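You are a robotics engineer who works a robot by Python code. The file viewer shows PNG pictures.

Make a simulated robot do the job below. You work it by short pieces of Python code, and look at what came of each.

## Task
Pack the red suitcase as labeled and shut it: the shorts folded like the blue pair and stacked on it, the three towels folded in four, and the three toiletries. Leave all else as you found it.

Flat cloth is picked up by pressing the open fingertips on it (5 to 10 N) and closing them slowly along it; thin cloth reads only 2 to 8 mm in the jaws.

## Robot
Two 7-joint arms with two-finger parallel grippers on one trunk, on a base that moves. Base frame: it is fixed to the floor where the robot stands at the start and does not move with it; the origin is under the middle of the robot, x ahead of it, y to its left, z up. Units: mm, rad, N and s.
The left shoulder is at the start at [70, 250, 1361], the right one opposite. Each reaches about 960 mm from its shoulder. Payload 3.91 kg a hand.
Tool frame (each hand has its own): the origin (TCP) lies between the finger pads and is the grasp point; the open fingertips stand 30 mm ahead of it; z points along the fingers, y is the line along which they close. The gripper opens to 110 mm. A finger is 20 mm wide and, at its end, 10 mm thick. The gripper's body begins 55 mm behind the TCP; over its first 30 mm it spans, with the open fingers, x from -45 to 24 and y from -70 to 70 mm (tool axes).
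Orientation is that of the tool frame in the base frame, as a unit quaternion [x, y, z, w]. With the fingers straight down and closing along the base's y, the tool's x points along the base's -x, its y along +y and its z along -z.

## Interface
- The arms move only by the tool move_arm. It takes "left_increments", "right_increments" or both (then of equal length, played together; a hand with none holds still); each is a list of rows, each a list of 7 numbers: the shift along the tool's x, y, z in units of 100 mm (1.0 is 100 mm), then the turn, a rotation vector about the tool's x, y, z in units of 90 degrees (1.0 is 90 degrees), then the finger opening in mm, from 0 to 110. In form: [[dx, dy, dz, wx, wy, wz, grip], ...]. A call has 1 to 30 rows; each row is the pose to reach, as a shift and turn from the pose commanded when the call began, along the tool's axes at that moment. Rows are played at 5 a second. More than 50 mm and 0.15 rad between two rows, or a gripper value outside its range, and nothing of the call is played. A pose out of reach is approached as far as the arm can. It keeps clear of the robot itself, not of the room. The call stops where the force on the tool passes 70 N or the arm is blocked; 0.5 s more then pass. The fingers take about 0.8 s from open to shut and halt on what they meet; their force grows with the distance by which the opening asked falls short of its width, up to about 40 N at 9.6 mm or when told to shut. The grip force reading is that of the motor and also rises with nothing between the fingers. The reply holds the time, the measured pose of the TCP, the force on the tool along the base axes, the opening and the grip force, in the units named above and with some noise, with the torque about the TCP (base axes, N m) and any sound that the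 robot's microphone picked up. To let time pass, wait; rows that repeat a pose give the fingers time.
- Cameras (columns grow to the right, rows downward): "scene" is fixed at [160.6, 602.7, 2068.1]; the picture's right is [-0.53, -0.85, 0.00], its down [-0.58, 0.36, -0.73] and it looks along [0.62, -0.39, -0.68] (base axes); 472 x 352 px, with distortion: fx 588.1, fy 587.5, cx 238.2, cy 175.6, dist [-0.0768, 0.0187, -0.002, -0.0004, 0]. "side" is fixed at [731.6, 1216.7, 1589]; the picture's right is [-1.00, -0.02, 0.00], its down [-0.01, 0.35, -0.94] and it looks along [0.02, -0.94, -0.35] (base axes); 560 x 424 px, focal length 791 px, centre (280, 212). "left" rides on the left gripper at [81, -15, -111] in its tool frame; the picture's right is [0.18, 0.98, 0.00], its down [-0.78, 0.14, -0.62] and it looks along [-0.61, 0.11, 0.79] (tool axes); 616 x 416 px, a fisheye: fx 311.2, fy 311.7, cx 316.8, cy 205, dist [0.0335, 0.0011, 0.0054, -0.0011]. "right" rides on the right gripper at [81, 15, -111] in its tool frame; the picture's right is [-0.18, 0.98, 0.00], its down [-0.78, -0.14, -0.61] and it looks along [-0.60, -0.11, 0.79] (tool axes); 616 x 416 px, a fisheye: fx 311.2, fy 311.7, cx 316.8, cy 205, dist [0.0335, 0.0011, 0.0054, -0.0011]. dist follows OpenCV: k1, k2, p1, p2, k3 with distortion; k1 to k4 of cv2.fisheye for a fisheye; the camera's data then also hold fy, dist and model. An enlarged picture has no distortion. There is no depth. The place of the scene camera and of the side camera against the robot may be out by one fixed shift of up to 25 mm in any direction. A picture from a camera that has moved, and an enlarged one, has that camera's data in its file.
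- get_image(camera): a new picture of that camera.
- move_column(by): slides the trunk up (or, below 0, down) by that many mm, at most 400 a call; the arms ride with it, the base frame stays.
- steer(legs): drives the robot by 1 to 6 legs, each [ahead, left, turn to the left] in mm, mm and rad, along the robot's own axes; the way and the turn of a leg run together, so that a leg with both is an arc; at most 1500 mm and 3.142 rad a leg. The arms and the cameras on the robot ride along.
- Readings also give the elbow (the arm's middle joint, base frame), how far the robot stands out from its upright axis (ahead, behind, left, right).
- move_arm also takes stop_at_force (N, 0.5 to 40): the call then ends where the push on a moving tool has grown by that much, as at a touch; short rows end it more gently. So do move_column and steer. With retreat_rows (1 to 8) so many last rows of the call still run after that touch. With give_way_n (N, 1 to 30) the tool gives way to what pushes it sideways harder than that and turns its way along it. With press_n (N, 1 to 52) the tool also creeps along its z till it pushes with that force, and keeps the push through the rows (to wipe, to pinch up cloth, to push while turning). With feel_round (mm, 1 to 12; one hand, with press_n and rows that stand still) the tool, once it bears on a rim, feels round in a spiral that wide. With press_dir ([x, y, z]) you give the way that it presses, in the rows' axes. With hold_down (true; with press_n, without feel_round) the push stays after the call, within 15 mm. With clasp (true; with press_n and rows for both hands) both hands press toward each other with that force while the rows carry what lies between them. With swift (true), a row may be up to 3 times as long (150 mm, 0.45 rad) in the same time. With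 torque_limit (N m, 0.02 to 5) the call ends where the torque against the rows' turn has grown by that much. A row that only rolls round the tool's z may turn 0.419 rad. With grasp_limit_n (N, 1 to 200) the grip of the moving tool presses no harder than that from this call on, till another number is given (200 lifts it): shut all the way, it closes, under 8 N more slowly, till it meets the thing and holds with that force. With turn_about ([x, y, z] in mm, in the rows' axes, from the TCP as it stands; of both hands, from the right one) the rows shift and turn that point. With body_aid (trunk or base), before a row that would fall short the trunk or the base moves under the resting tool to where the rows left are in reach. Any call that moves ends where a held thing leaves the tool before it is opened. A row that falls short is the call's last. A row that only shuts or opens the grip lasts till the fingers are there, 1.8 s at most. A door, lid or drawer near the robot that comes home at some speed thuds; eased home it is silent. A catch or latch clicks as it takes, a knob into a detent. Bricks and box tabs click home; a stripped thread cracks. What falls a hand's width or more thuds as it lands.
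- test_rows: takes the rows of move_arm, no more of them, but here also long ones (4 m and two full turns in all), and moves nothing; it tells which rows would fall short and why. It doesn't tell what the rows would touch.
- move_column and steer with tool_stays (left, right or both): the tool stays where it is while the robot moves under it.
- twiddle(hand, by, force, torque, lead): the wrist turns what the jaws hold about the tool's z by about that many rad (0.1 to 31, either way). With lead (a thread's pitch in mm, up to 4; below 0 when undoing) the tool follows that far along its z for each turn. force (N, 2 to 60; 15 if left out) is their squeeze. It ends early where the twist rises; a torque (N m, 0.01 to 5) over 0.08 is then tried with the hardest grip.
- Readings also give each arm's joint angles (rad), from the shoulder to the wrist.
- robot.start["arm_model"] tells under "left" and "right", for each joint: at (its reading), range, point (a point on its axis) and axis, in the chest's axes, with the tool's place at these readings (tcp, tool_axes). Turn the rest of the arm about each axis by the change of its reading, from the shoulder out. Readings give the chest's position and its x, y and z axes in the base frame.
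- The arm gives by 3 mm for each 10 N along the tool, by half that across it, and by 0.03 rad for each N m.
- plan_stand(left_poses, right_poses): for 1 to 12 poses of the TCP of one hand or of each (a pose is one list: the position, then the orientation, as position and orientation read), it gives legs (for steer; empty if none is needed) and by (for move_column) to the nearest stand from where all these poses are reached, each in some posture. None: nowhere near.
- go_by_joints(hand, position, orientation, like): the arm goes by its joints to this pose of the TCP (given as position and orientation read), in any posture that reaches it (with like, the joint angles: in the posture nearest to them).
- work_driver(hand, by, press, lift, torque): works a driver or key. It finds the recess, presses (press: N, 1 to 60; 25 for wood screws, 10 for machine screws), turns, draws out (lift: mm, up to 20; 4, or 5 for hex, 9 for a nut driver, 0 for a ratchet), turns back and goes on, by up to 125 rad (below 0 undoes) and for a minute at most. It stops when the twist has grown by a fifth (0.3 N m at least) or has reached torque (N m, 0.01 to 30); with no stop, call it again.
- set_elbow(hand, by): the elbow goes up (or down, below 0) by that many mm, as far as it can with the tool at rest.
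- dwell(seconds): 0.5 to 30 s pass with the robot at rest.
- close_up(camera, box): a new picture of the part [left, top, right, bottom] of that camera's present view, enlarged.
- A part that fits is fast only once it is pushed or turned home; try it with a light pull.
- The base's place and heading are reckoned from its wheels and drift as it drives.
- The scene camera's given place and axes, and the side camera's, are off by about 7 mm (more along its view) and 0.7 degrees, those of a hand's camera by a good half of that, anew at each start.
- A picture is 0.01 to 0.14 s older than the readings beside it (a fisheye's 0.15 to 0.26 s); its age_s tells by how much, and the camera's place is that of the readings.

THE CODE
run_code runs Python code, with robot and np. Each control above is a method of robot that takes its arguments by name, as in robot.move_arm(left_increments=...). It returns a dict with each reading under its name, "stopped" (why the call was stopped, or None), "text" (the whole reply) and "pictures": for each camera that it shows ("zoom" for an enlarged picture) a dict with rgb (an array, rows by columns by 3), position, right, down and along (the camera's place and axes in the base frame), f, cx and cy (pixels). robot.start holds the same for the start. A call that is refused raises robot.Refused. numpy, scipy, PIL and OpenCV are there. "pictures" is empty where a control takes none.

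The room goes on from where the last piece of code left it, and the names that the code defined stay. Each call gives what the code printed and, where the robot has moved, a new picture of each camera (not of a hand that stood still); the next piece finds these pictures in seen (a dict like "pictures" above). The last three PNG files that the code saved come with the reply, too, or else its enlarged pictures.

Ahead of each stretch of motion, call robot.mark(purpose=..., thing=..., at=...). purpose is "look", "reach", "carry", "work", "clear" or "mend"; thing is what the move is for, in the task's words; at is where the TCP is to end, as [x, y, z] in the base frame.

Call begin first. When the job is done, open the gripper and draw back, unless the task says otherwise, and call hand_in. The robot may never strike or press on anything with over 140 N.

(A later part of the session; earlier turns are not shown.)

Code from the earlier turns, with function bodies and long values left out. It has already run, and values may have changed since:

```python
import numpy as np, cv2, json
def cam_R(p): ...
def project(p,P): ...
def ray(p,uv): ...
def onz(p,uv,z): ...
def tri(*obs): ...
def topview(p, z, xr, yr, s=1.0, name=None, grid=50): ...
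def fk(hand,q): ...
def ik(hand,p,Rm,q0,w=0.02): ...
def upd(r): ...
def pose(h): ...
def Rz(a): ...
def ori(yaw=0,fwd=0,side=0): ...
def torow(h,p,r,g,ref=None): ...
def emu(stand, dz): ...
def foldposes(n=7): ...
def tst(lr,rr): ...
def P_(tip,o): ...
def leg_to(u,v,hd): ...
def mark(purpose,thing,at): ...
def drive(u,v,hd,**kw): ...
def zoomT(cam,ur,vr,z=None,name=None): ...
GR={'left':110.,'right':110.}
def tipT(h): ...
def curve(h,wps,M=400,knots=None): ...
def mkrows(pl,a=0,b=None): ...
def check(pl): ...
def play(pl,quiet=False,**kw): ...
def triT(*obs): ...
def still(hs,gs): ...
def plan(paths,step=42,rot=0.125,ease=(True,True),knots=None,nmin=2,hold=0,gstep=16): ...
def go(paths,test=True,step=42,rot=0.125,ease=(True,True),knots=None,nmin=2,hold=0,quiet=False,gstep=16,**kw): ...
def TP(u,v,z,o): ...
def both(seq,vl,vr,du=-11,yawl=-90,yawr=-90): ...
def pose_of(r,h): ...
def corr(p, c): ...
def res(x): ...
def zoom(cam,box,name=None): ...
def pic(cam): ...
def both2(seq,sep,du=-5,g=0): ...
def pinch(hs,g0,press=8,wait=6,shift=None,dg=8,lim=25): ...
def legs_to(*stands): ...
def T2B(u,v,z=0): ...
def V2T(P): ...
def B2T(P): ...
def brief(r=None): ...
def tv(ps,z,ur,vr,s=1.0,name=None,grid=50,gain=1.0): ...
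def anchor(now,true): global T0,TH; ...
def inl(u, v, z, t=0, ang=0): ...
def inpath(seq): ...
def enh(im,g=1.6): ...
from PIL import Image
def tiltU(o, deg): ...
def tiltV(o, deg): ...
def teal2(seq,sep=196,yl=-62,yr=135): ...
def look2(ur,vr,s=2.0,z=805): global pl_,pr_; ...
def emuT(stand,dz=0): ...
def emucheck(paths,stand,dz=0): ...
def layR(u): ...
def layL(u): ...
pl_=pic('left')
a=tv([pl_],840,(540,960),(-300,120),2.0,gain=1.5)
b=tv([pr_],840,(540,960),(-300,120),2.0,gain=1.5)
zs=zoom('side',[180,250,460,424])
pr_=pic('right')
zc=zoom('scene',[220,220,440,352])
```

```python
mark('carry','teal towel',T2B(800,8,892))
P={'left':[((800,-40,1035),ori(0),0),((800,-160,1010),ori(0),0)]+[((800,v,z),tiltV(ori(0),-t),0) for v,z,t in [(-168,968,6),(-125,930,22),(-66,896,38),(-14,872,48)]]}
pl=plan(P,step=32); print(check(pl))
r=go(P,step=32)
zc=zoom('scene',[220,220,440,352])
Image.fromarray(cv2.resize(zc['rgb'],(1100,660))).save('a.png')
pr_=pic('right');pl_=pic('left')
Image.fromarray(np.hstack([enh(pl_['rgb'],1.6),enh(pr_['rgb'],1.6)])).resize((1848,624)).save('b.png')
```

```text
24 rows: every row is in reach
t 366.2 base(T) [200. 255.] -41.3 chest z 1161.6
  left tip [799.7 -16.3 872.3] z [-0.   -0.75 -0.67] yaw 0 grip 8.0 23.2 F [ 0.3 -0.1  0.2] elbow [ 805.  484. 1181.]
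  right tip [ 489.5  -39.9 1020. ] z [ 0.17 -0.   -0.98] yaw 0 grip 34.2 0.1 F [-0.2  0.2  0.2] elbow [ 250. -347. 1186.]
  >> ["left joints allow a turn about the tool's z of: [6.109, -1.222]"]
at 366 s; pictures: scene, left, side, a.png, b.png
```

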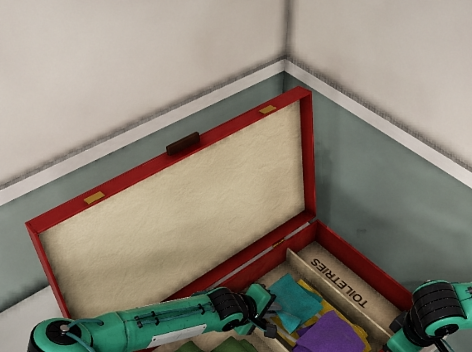

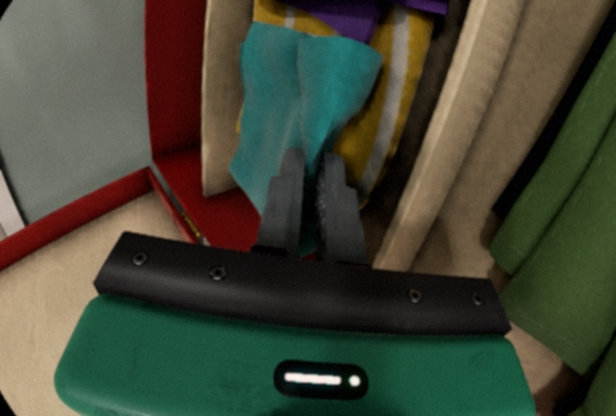

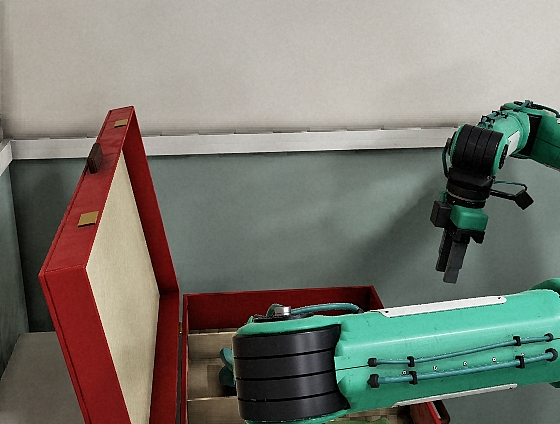

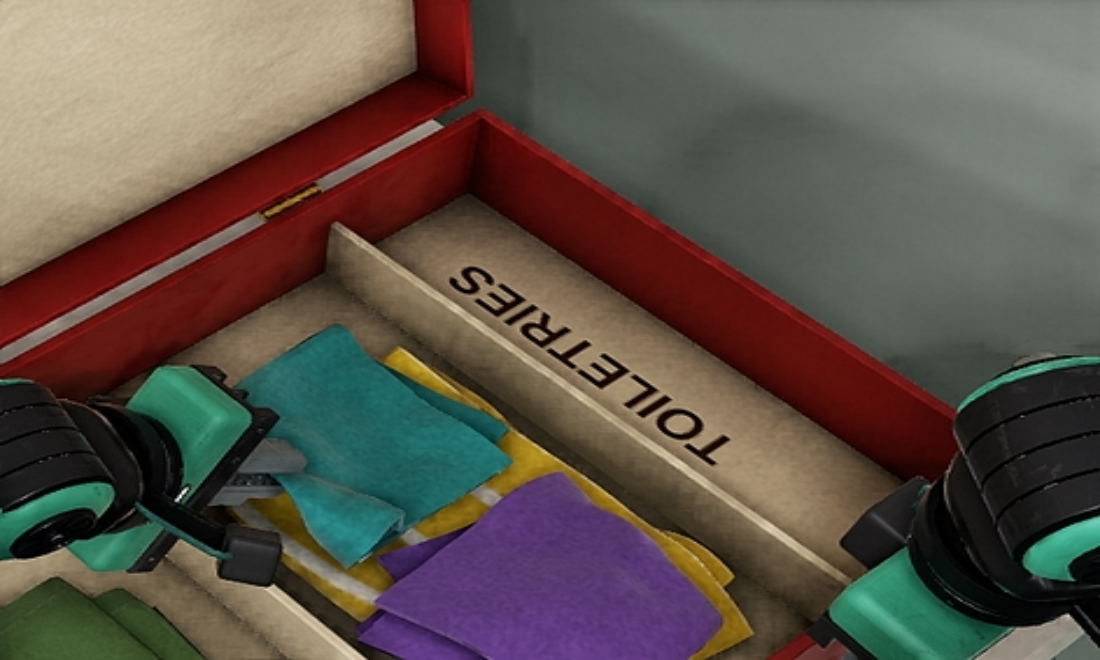

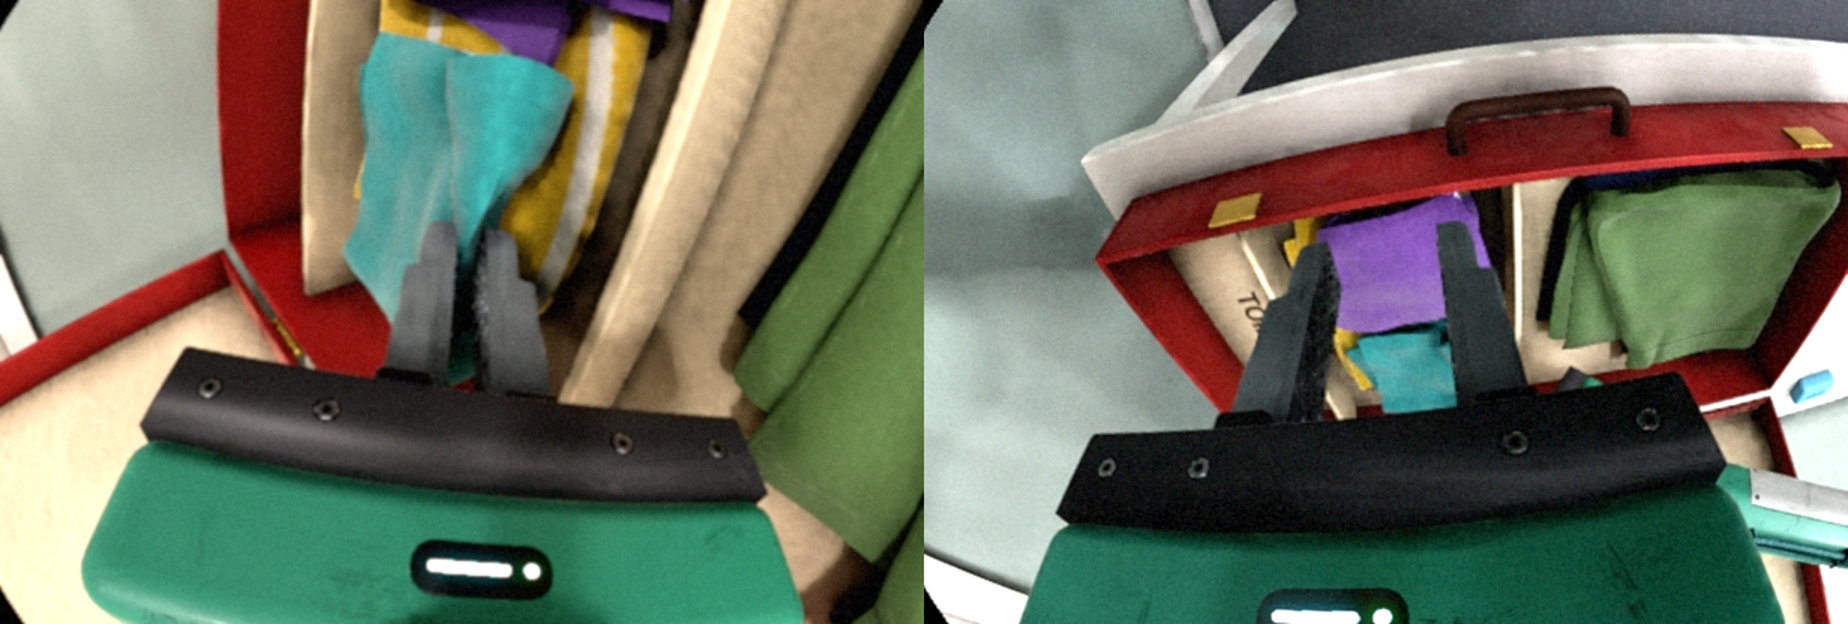

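```python
zc=zoom('scene',[255,270,335,345]); zr=zoom('right',[265,195,365,285]); zl=zoom('left',[215,0,405,190])
Image.fromarray(np.hstack([cv2.resize(enh(z['rgb'],1.5),(616,616)) for z in (zc,zr,zl)])).save('a.png')
```

```text
at 366 s; pictures: a.png
```

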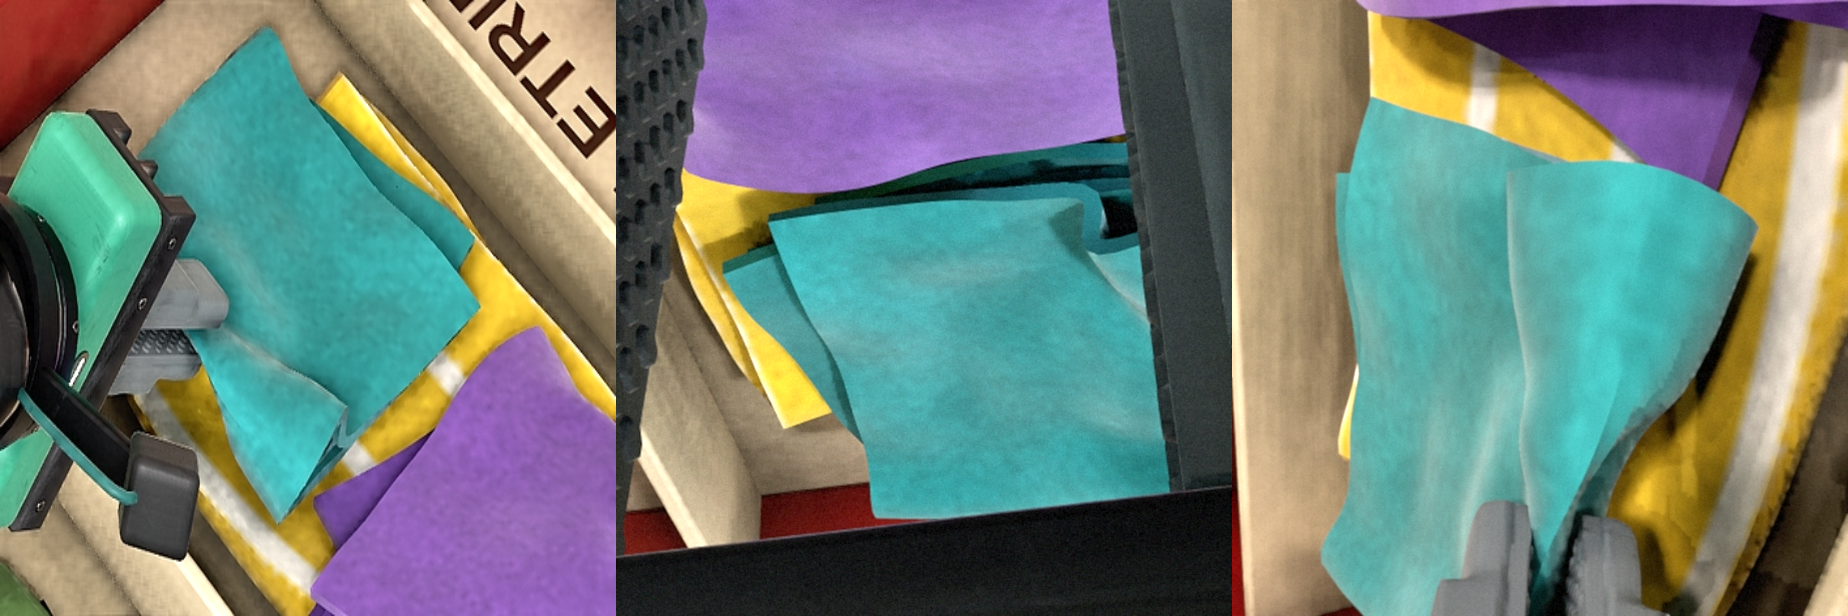

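```python
oe=Rz(np.radians(-14))*tiltV(ori(0),-50)
mark('carry','teal towel',T2B(803,20,888))
r=go({'left':[((798,-2,868),oe,0)]},step=8,rot=0.08)
mark('clear','teal towel',T2B(720,120,1040))
r=go({'left':[((798,0,868),None,30),((804,26,894),Rz(np.radians(-14))*tiltV(ori(0),-45),36),((790,50,950),tiltV(ori(-15),-25),36),((720,110,1020),tiltV(ori(-25),-8),40)]},knots=[0,0.15,0.33,0.6,1],gstep=12)
zc=zoom('scene',[235,255,385,352]); pl_=pic('left'); pr_=pic('right')
Image.fromarray(cv2.resize(enh(zc['rgb'],1.3),(1200,776))).save('a.png')
a=tv([pl_],852,(540,940),(-220,100),2.2,gain=1.5); b=tv([pr_],852,(540,940),(-220,100),2.2,gain=1.5)
Image.fromarray(np.hstack([a,b])).save('b.png')
```

```text
t 367.6 base(T) [200. 255.] -41.3 chest z 1161.0
  left tip [797.8  -1.3 868.2] z [-0.18 -0.74 -0.64] yaw -14 grip 8.0 23.7 F [-0.1 -0.4  0.6] elbow [ 800.  506. 1153.]
  right tip [ 489.5  -39.8 1020. ] z [ 0.17 -0.   -0.98] yaw 0 grip 34.2 0.0 F [-0.2  0.2  0.2] elbow [ 250. -347. 1186.]
  >> ["left joints allow a turn about the tool's z of: [4.014, -2.793]"]
t 370.6 base(T) [200. 255.] -41.3 chest z 1161.4
  left tip [ 719.4  109.3 1021. ] z [ 0.   -0.14 -0.99] yaw -25 grip 39.0 0.2 F [ 0.5 -0.3  0. ] elbow [ 775.  502. 1300.]
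  right tip [ 489.3  -39.8 1020.2] z [ 0.17 -0.   -0.98] yaw 0 grip 34.2 0.2 F [-0.5  0.3  0.3] elbow [ 250. -347. 1186.]
  >> ["left joints allow a turn about the tool's z of: [4.363, -1.745]"]
at 371 s; pictures: scene, left, side, a.png, b.png
```

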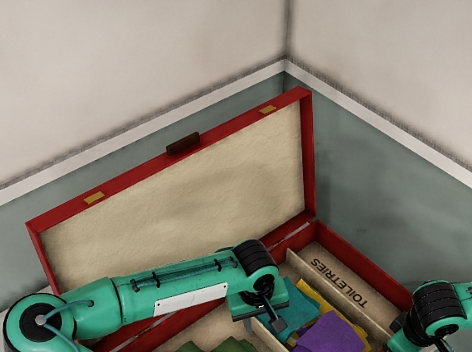

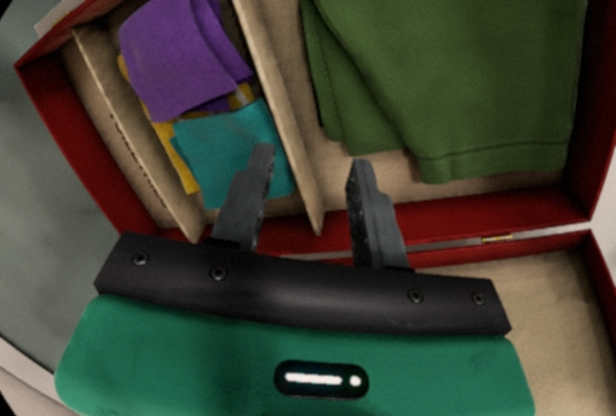

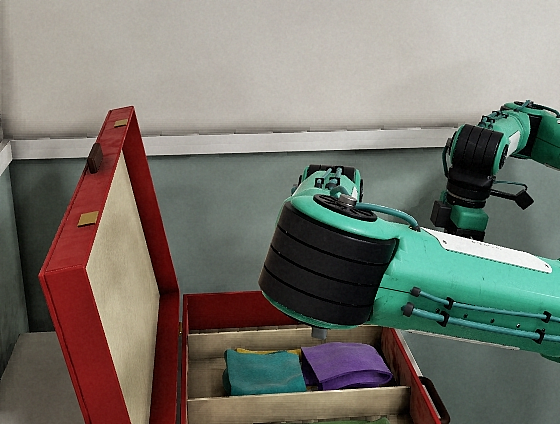

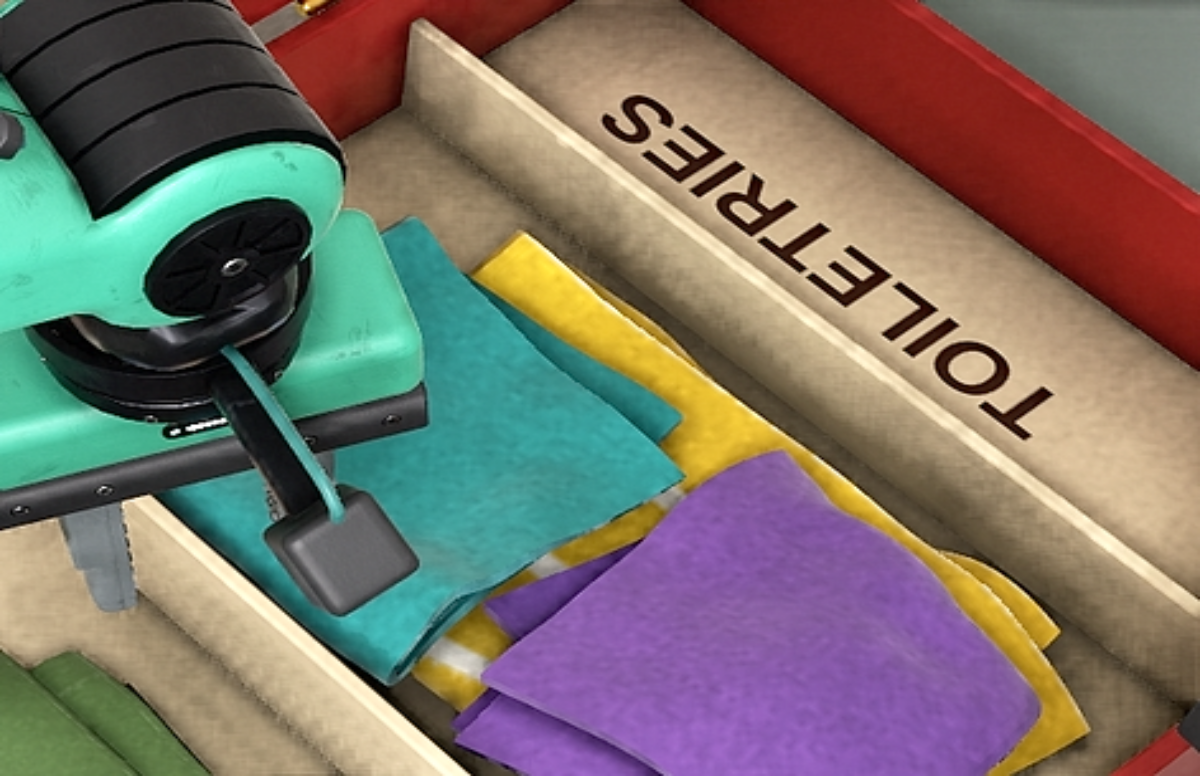

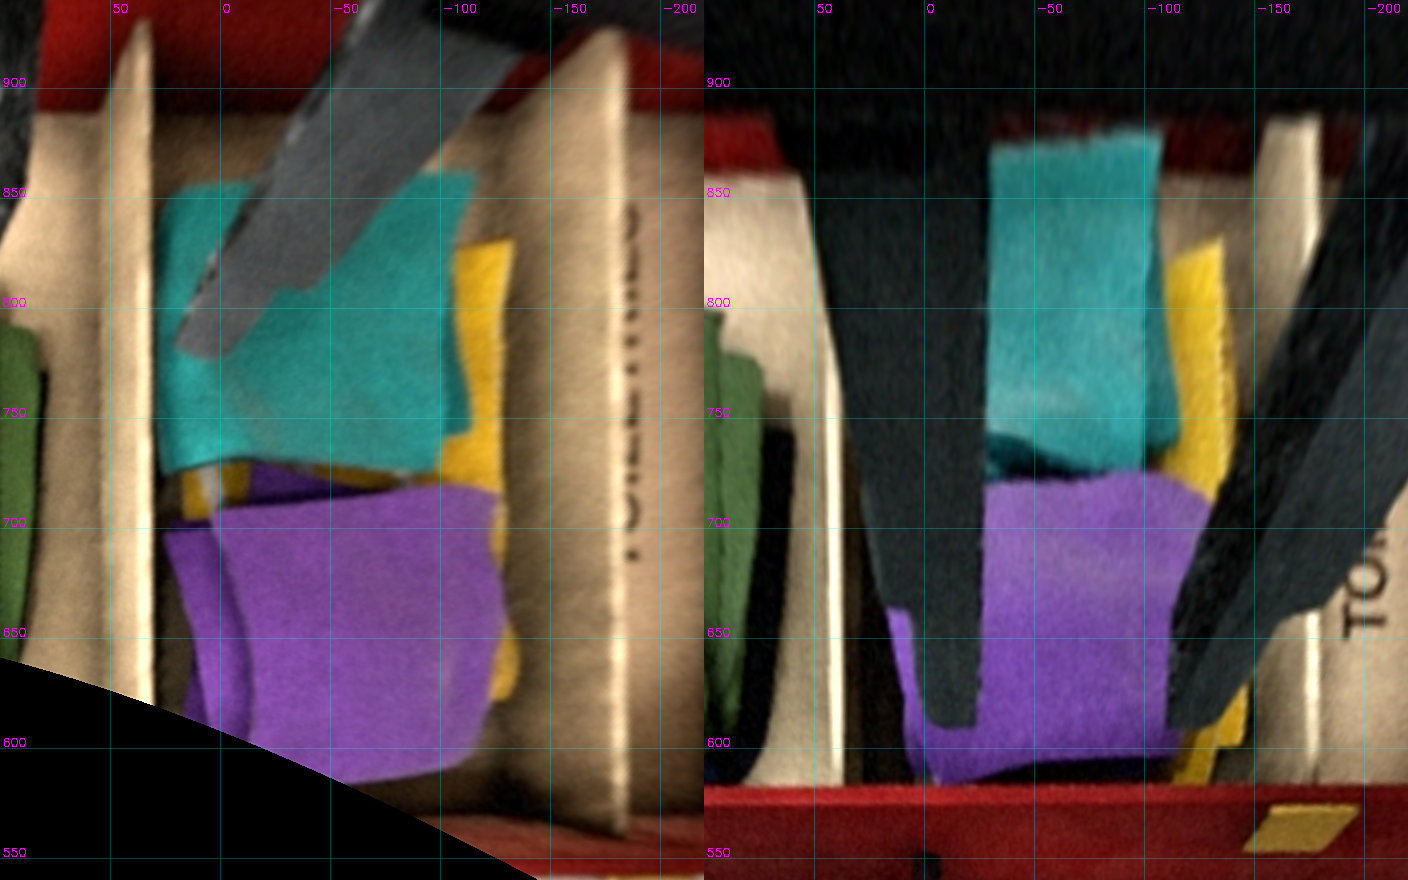

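```python
z1=zoom('right',[556,225,616,285])
Image.fromarray(enh(z1['rgb'],1.4)).save('a.png')
Image.fromarray(tv([z1],825,(1000,1250),(520,770),2.5,gain=1.3)).save('b.png')
for nm,o in (('yaw-90',ori(-90)),('yaw0 f15',ori(0,15)),('yaw0 f25',ori(0,25)),('-90 side8',ori(-90,0,8))):
    ws=[((800,480,1020),ori(-50),80),((1050,640,930),o,80),((1115,645,812),o,80)]
    print(nm,tst([torow('left',T2B(*t)-oo.apply([0,0,30]),oo,g) for t,oo,g in ws],None))
for u in (620,720,830,880):
  for nm,o in (('yaw0',ori(0)),('yaw-90',ori(-90)),('yaw-90 f12',ori(-90,12))):
    ws=[((u,-215,940),o,80),((u,-215,820),o,80)]
    print(u,nm,tst([torow('left',T2B(*t)-oo.apply([0,0,30]),oo,g) for t,oo,g in ws],None)[:150])
print(robot.start['arm_model']['left'])
```

```text
yaw-90 every row is in reach
yaw0 f15 every row is in reach
yaw0 f25 every row is in reach
-90 side8 every row is in reach
620 yaw0 every row is in reach
620 yaw-90 every row is in reach
620 yaw-90 f12 every row is in reach
720 yaw0 every row is in reach
720 yaw-90 every row is in reach
720 yaw-90 f12 every row is in reach
830 yaw0 every row is in reach
830 yaw-90 every row is in reach
830 yaw-90 f12 every row is in reach
880 yaw0 left hand would fall short: row 2 (row 2: the arm is stretched; short by 20.0 mm and 0.0 rad; the last pose is in reach with the trunk moved by -50.0 
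880 yaw-90 left hand would fall short: row 2 (row 2: the arm is stretched; short by 20.0 mm and 0.0 rad; the last pose is in reach with the trunk moved by -50.0 
880 yaw-90 f12 every row is in reach
{'at': [1.4289, 1.10968, -1.21632, 1.83626, 1.56643, -1.79734, 0.72169], 'range': [[-1.15192, 2.96706], [-0.40143, 2.56563], [-2.56563, 2.56563], [0.03491, 2.51327], [-2.86234, 2.86234], [-2.00713, 2.00713], [-3.00197, 3.00197]], 'point': [[65.2, 172.8, 0.8], [65.2, 248.4, 0.9], [118.1, 355.9, -6.4], [259.1, 598.3, -18.7], [359.0, 537.9, 9.2], [543.5, 377.4, 68.4], [544.2, 377.2, 13.4]], 'axis': [[0.0, -1.0, -0.0012], [0.1379, -0.0012, 0.9904], [-0.4406, -0.8957, 0.0603], [0.1786, -0.1533, -0.9719], [-0.7333, 0.6379, -0.2354], [-0.6553, -0.7554, -0.0058], [-0.0121, 0.0029, 0.9999]], 'slides': [False, False, False, False, False, False, False], 'tcp': [545.8, 376.8, -121.6], 'tool_axes': [[-0.9999, -0.0071, -0.0121], [-0.007, 1.0, -0.003], [0.0121, -0.0029, -0.9999]]}
at 371 s; pictures: scene, side, a.png, b.png
```

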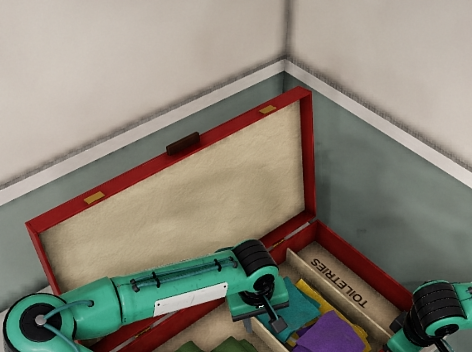

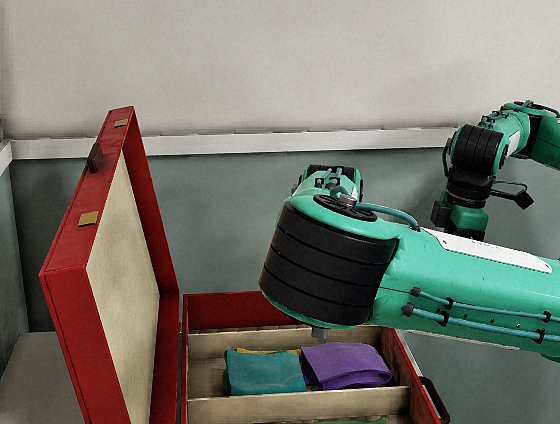

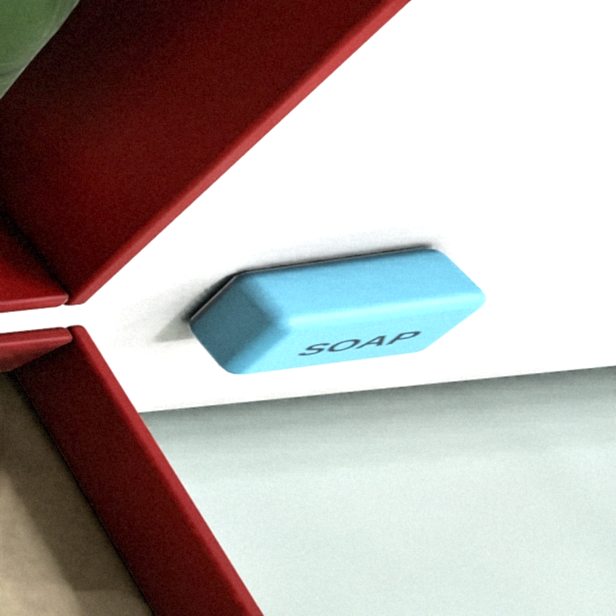

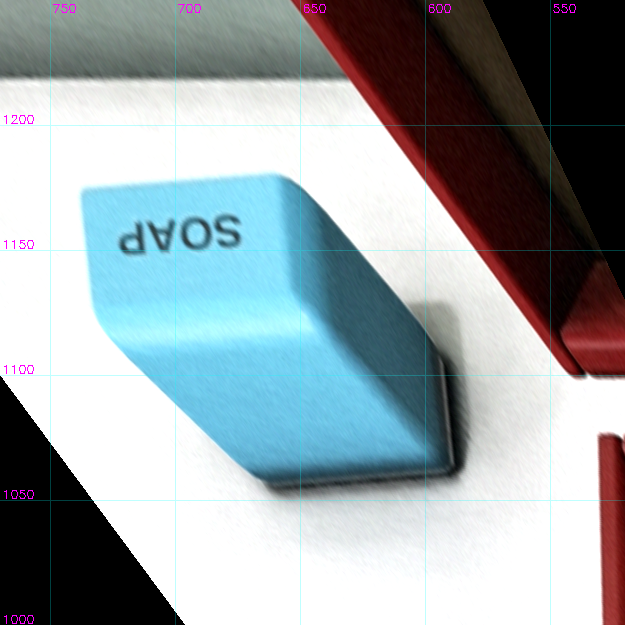

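```python
mark('reach','soap',T2B(1110,650,842))
r=go({'left':[((780,440,1025),ori(-50),60),((930,630,1000),ori(-70),75),((1070,660,930),ori(-88),82)]},step=46)
pl_=pic('left')
c=project(pl_,T2B(1115,650,820)); print(c)
zl=zoom('left',[max(0,c[0]-70),max(0,c[1]-70),c[0]+70,c[1]+70])
Image.fromarray(enh(zl['rgb'],1.2)).save('a.png')
Image.fromarray(np.hstack([tv([zl],z,(1040,1190),(570,720),4,grid=10) for z in (803,833)])).save('b.png')
```

```text
t 374.8 base(T) [200. 255.] -41.3 chest z 1161.9
  left tip [1068.9  660.5  928.7] z [-0.01  0.   -1.  ] yaw -88 grip 82.9 0.1 F [ 0.4 -0.1  0. ] elbow [ 696.  679. 1161.]
  right tip [ 489.1  -39.5 1020.3] z [ 0.17 -0.   -0.98] yaw 0 grip 34.2 0.1 F [-0.3  0.2  0.1] elbow [ 248. -348. 1185.]
  >> ["left joints allow a turn about the tool's z of: [1.571, -4.363]"]
[363.77540597 122.15749861]
at 375 s; pictures: scene, left, side, a.png, b.png
```

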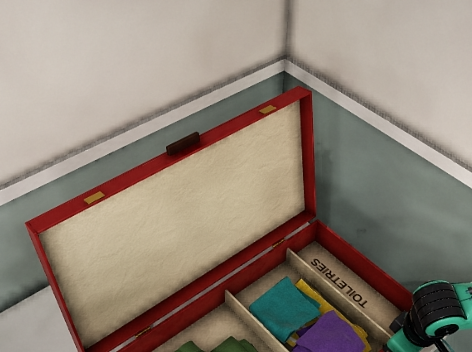

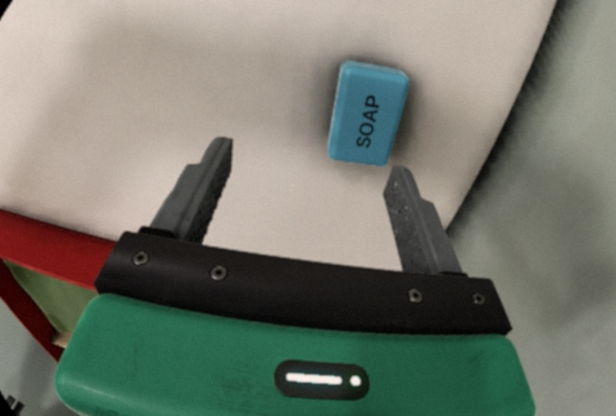

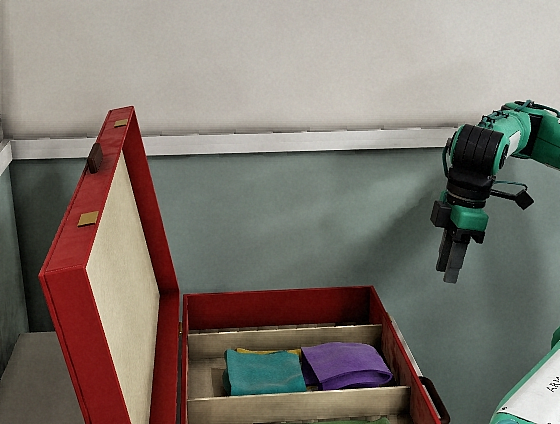

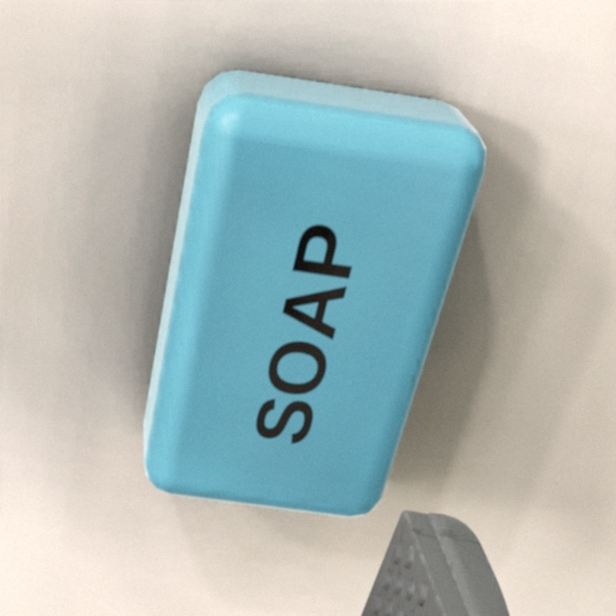

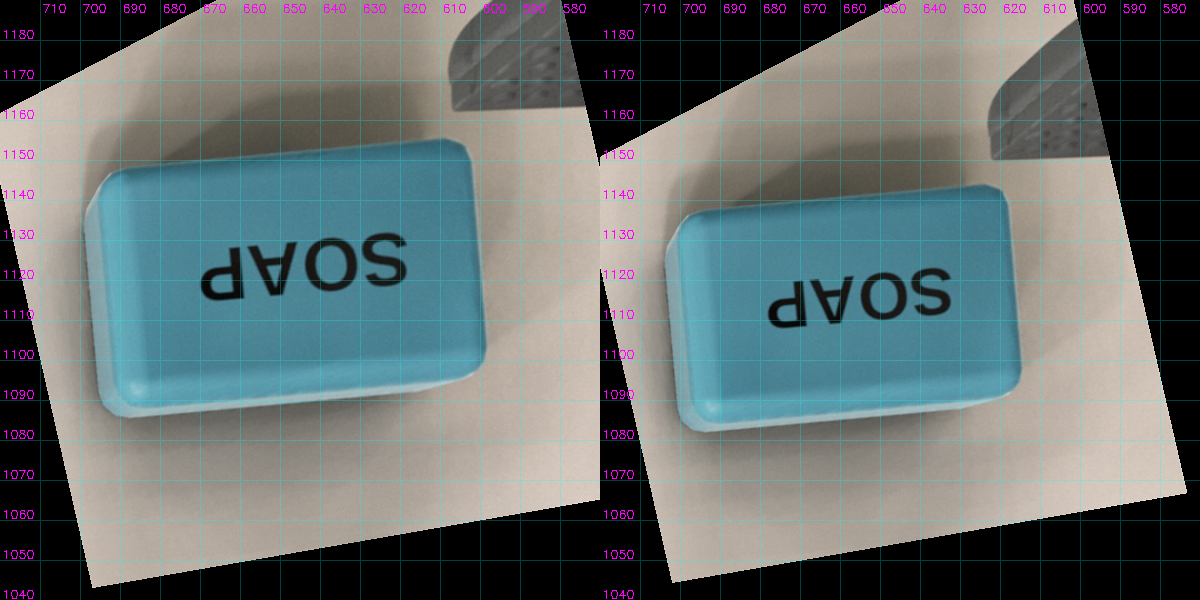

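```python
print(triT((zl,(303,330)),(z1,(358,342))))
r=go({'left':[((1110,658,875),ori(-85.5),76),((1114,658,808),ori(-85.5),72)]},step=34)
r=upd(robot.move_arm(**still(['left'],[58,44,30]),grasp_limit_n=20)); GR['left']=30.; brief(r)
```

```text
(array([1113.4,  659.4,  841.1]), [1.0, 1.0])
t 377.4 base(T) [200. 255.] -41.3 chest z 1161.5
  left tip [1114.8  657.3  807.4] z [ 0.  0. -1.] yaw -86 grip 71.0 0.0 F [ 0.3 -0.2  0. ] elbow [ 755.  601. 1119.]
  right tip [ 489.6  -39.7 1020.1] z [ 0.17 -0.   -0.98] yaw 0 grip 34.2 0.0 F [-0.4  0.3  0.3] elbow [ 248. -347. 1185.]
  >> ["left joints allow a turn about the tool's z of: [1.396, -4.538]"]
t 378.8 base(T) [200. 255.] -41.3 chest z 1161.5
  left tip [1114.9  657.7  808.1] z [ 0.  0. -1.] yaw -86 grip 54.7 20.2 F [ 0.2 -0.   0. ] elbow [ 755.  601. 1119.]
  right tip [ 489.7  -39.6 1020.1] z [ 0.17 -0.   -0.98] yaw 0 grip 34.2 0.1 F [-0.3  0.3  0.3] elbow [ 248. -347. 1185.]
at 379 s; pictures: scene, left, side
```

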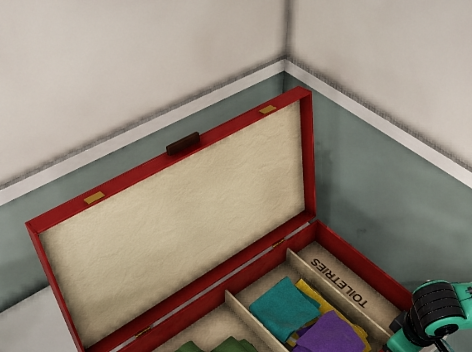

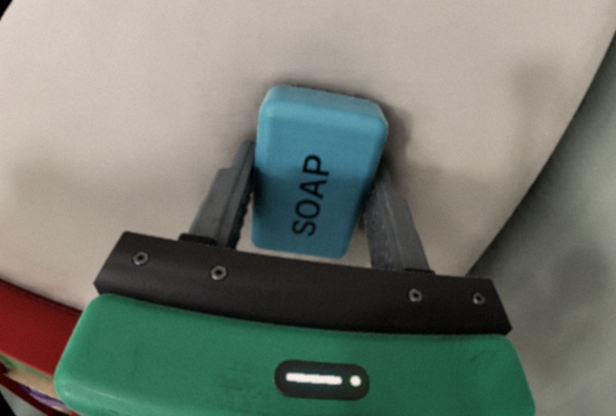

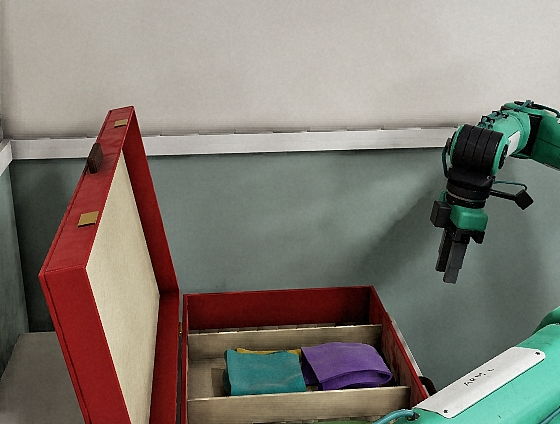

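```python
mark('carry','soap',T2B(627,-226,847))
r=go({'left':[((1100,660,880),None,None),((890,625,965),ori(-87),None),((730,380,985),ori(-90),None),((650,0,975),ori(-90),None),((630,-224,925),ori(-90),None)]},step=46)
pl_=pic('left')
Image.fromarray(enh(pl_['rgb'],1.5)).resize((1232,832)).save('a.png')
Image.fromarray(np.hstack([tv([pl_],z,(520,760),(-330,-120),2.8,grid=20,gain=1.5) for z in (812,860,888)])).save('b.png')
```

```text
t 385.6 base(T) [200. 255.] -41.3 chest z 1160.9
  left tip [ 631.2 -224.8  923.5] z [ 0.  0. -1.] yaw -90 grip 54.7 19.6 F [ 0.4 -0.2 -1.4] elbow [ 721.  137. 1134.]
  right tip [ 488.5  -41.2 1019.9] z [ 0.17 -0.   -0.98] yaw 0 grip 34.2 0.0 F [-0.2  0.3  0.2] elbow [ 250. -347. 1186.]
  >> ["left joints allow a turn about the tool's z of: [3.316, -2.618]"]
at 386 s; pictures: scene, left, side, a.png, b.png
```

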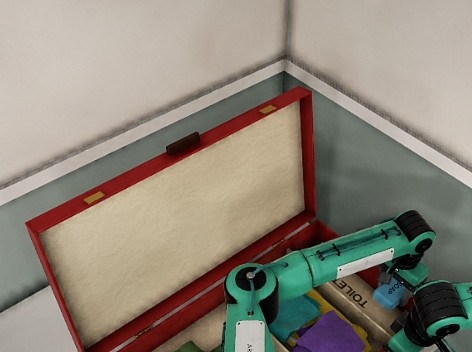

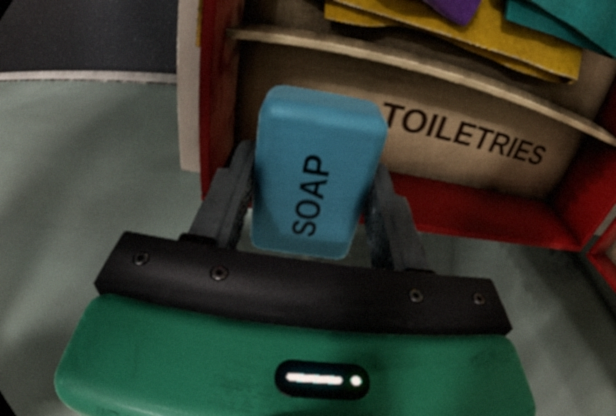

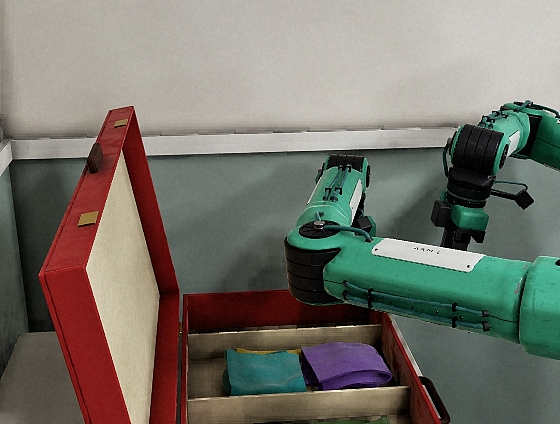

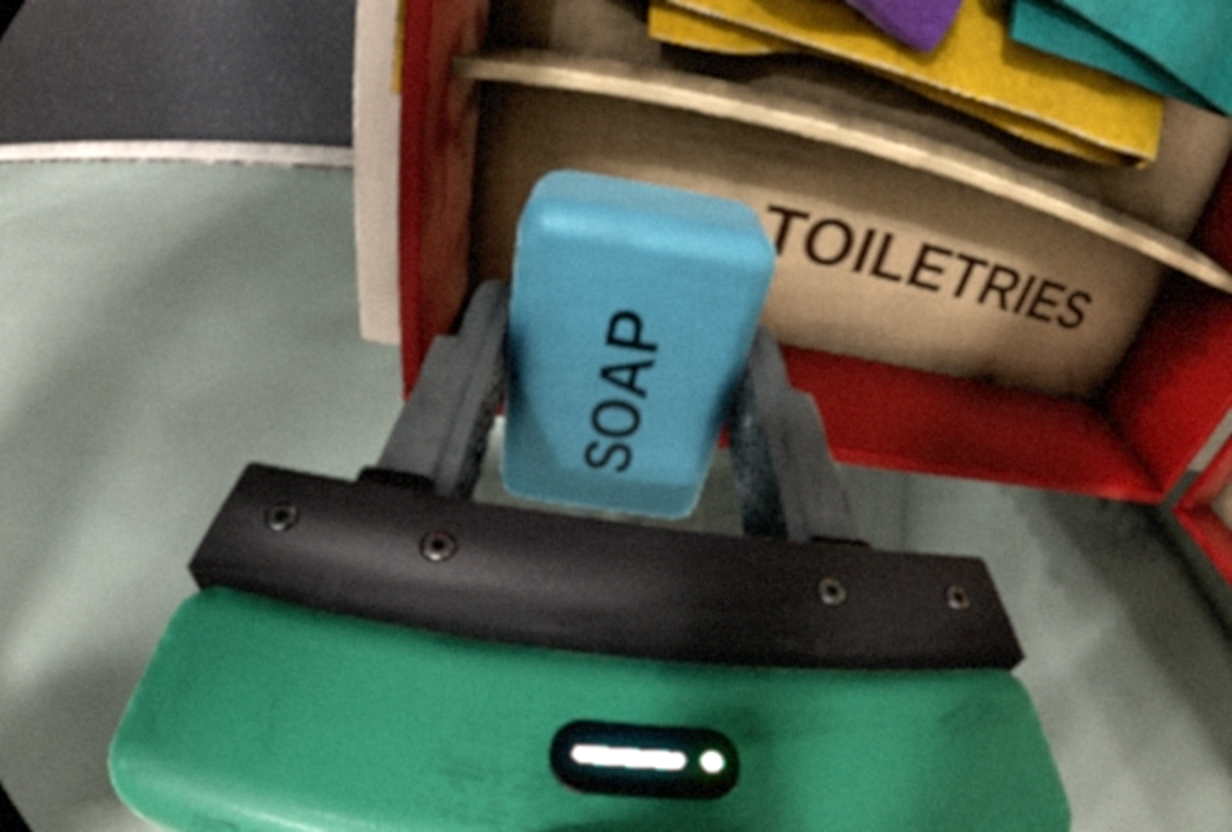

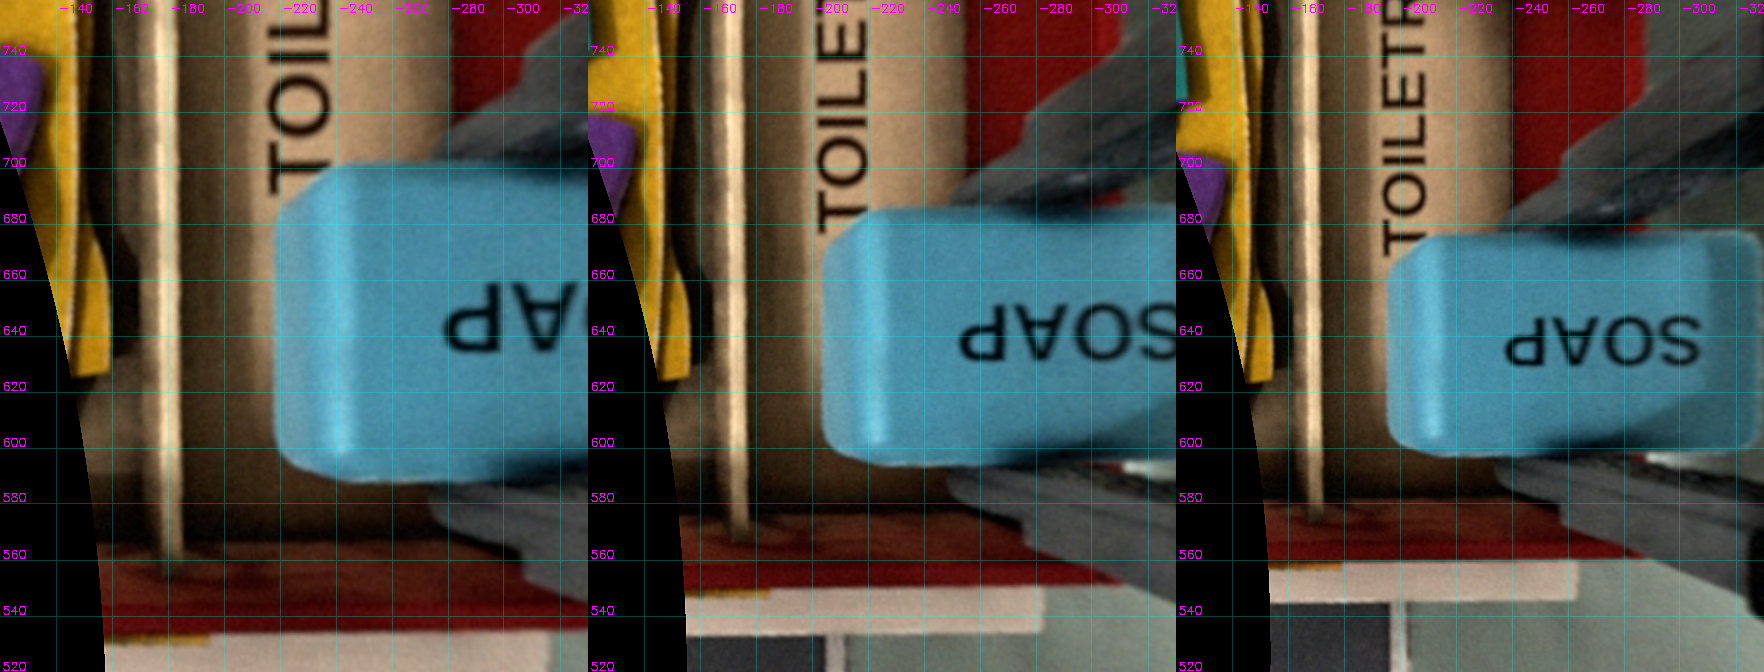

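```python
r=go({'left':[((626,-228,885),ori(-90),None),((625,-228,826),ori(-90),None)]},step=26)
r=go({'left':[((625,-228,811),ori(-90),None)]},step=4,stop_at_force=4)
```

```text
t 387.2 base(T) [200. 255.] -41.3 chest z 1160.7
  left tip [ 625.2 -227.8  825.8] z [ 0.  0. -1.] yaw -90 grip 54.7 19.5 F [ 0.3 -0.3 -0.9] elbow [ 710.  133. 1087.]
  right tip [ 488.4  -41.2 1019.9] z [ 0.17 -0.   -0.98] yaw 0 grip 34.2 0.1 F [-0.3  0.4  0.2] elbow [ 250. -347. 1186.]
  >> ["left joints allow a turn about the tool's z of: [3.142, -2.793]"]
STOPPED: stopped in row 6 (left hand): the force on the tool changed by as much as was asked; the commanded pose now lies on the row's line, as far along as the tool got
t 388.8 base(T) [200. 255.] -41.3 chest z 1160.7
  left tip [ 625.3 -227.9  815.8] z [-0. -0. -1.] yaw -90 grip 54.7 20.1 F [-0.3 -0.3  0.5] elbow [ 709.  134. 1081.]
  right tip [ 488.4  -41.2 1019.8] z [ 0.17 -0.   -0.98] yaw 0 grip 34.2 0.1 F [-0.3  0.3  0.3] elbow [ 250. -347. 1186.]
  >> ["left joints allow a turn about the tool's z of: [3.142, -2.793]", "stopped in row 6 (left hand): the force on the tool changed by as much as was asked; the commanded pose now lies on the row's line, as far along as the tool got"]
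at 389 s; pictures: scene, left, side
```

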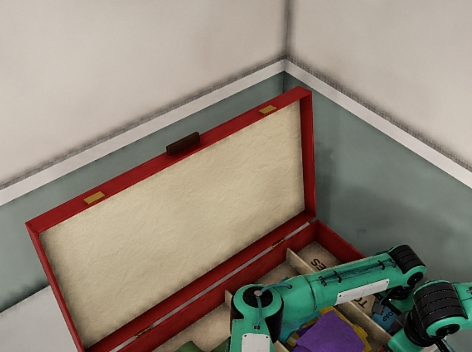

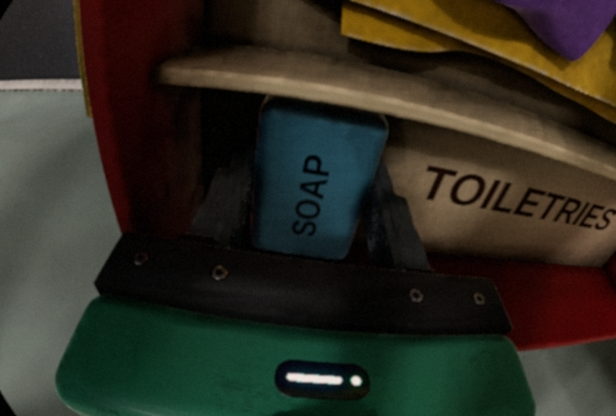

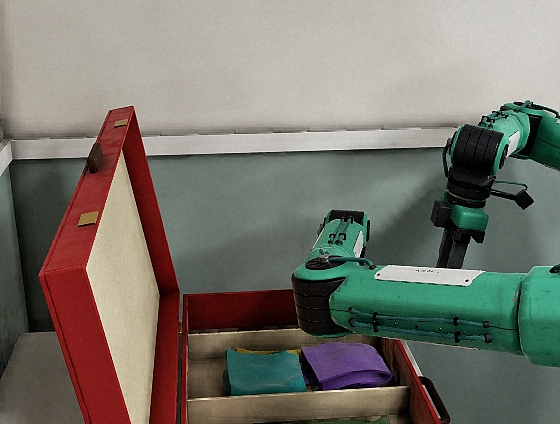

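```python
mark('clear','soap',T2B(720,130,1030))
r=go({'left':[((625,-228,816.5),None,63),((625,-228,818),None,63),((625,-227,900),None,63),((650,-120,985),ori(-100),63),((730,120,1000),ori(-125),58)]},knots=[0,0.1,0.2,0.45,0.68,1],step=42)
zc=zoom('scene',[300,240,440,352]); Image.fromarray(zc['rgb']).save('a.png')
mark('reach','deodorant and toothbrush',T2B(700,1500,1030))
r=upd(robot.steer(legs=legs_to((165,560,-8),(205,1280,5)))); brief(r)
pl_=pic('left'); pr_=pic('right')
Image.fromarray(np.hstack([enh(pl_['rgb'],1.2),enh(pr_['rgb'],1.2)])).resize((1848,624)).save('b.png')
Image.fromarray(np.hstack([tv([p],820,(480,1280),(1000,1700),1.1) for p in (pl_,pr_)])).save('c.png')
```

```text
t 392.9 base(T) [200. 255.] -41.3 chest z 1161.0
  left tip [728.  120.6 999.1] z [-0. -0. -1.] yaw -125 grip 59.8 0.1 F [ 0.5 -0.  -0.2] elbow [ 806.  479. 1160.]
  right tip [ 489.5  -40.1 1020.1] z [ 0.17 -0.   -0.98] yaw 0 grip 34.2 0.0 F [-0.4  0.1  0.2] elbow [ 250. -347. 1186.]
  >> ["left joints allow a turn about the tool's z of: [2.618, -3.316]"]
t 398.6 base(T) [ 218. 1270.] 2.8 chest z 1161.2
  left tip [ 693.3 1546.4  999.6] z [ 0. -0. -1.] yaw -81 grip 59.8 0.0 F [ 0.5  0.2 -0.2] elbow [ 500. 1860. 1160.]
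  right tip [ 634.2 1265.5 1020.3] z [ 0.13  0.12 -0.98] yaw 44 grip 34.2 0.0 F [-0.5  0.   0.3] elbow [ 676.  880. 1185.]
at 399 s; pictures: scene, right, left, side, a.png, b.png, c.png
```

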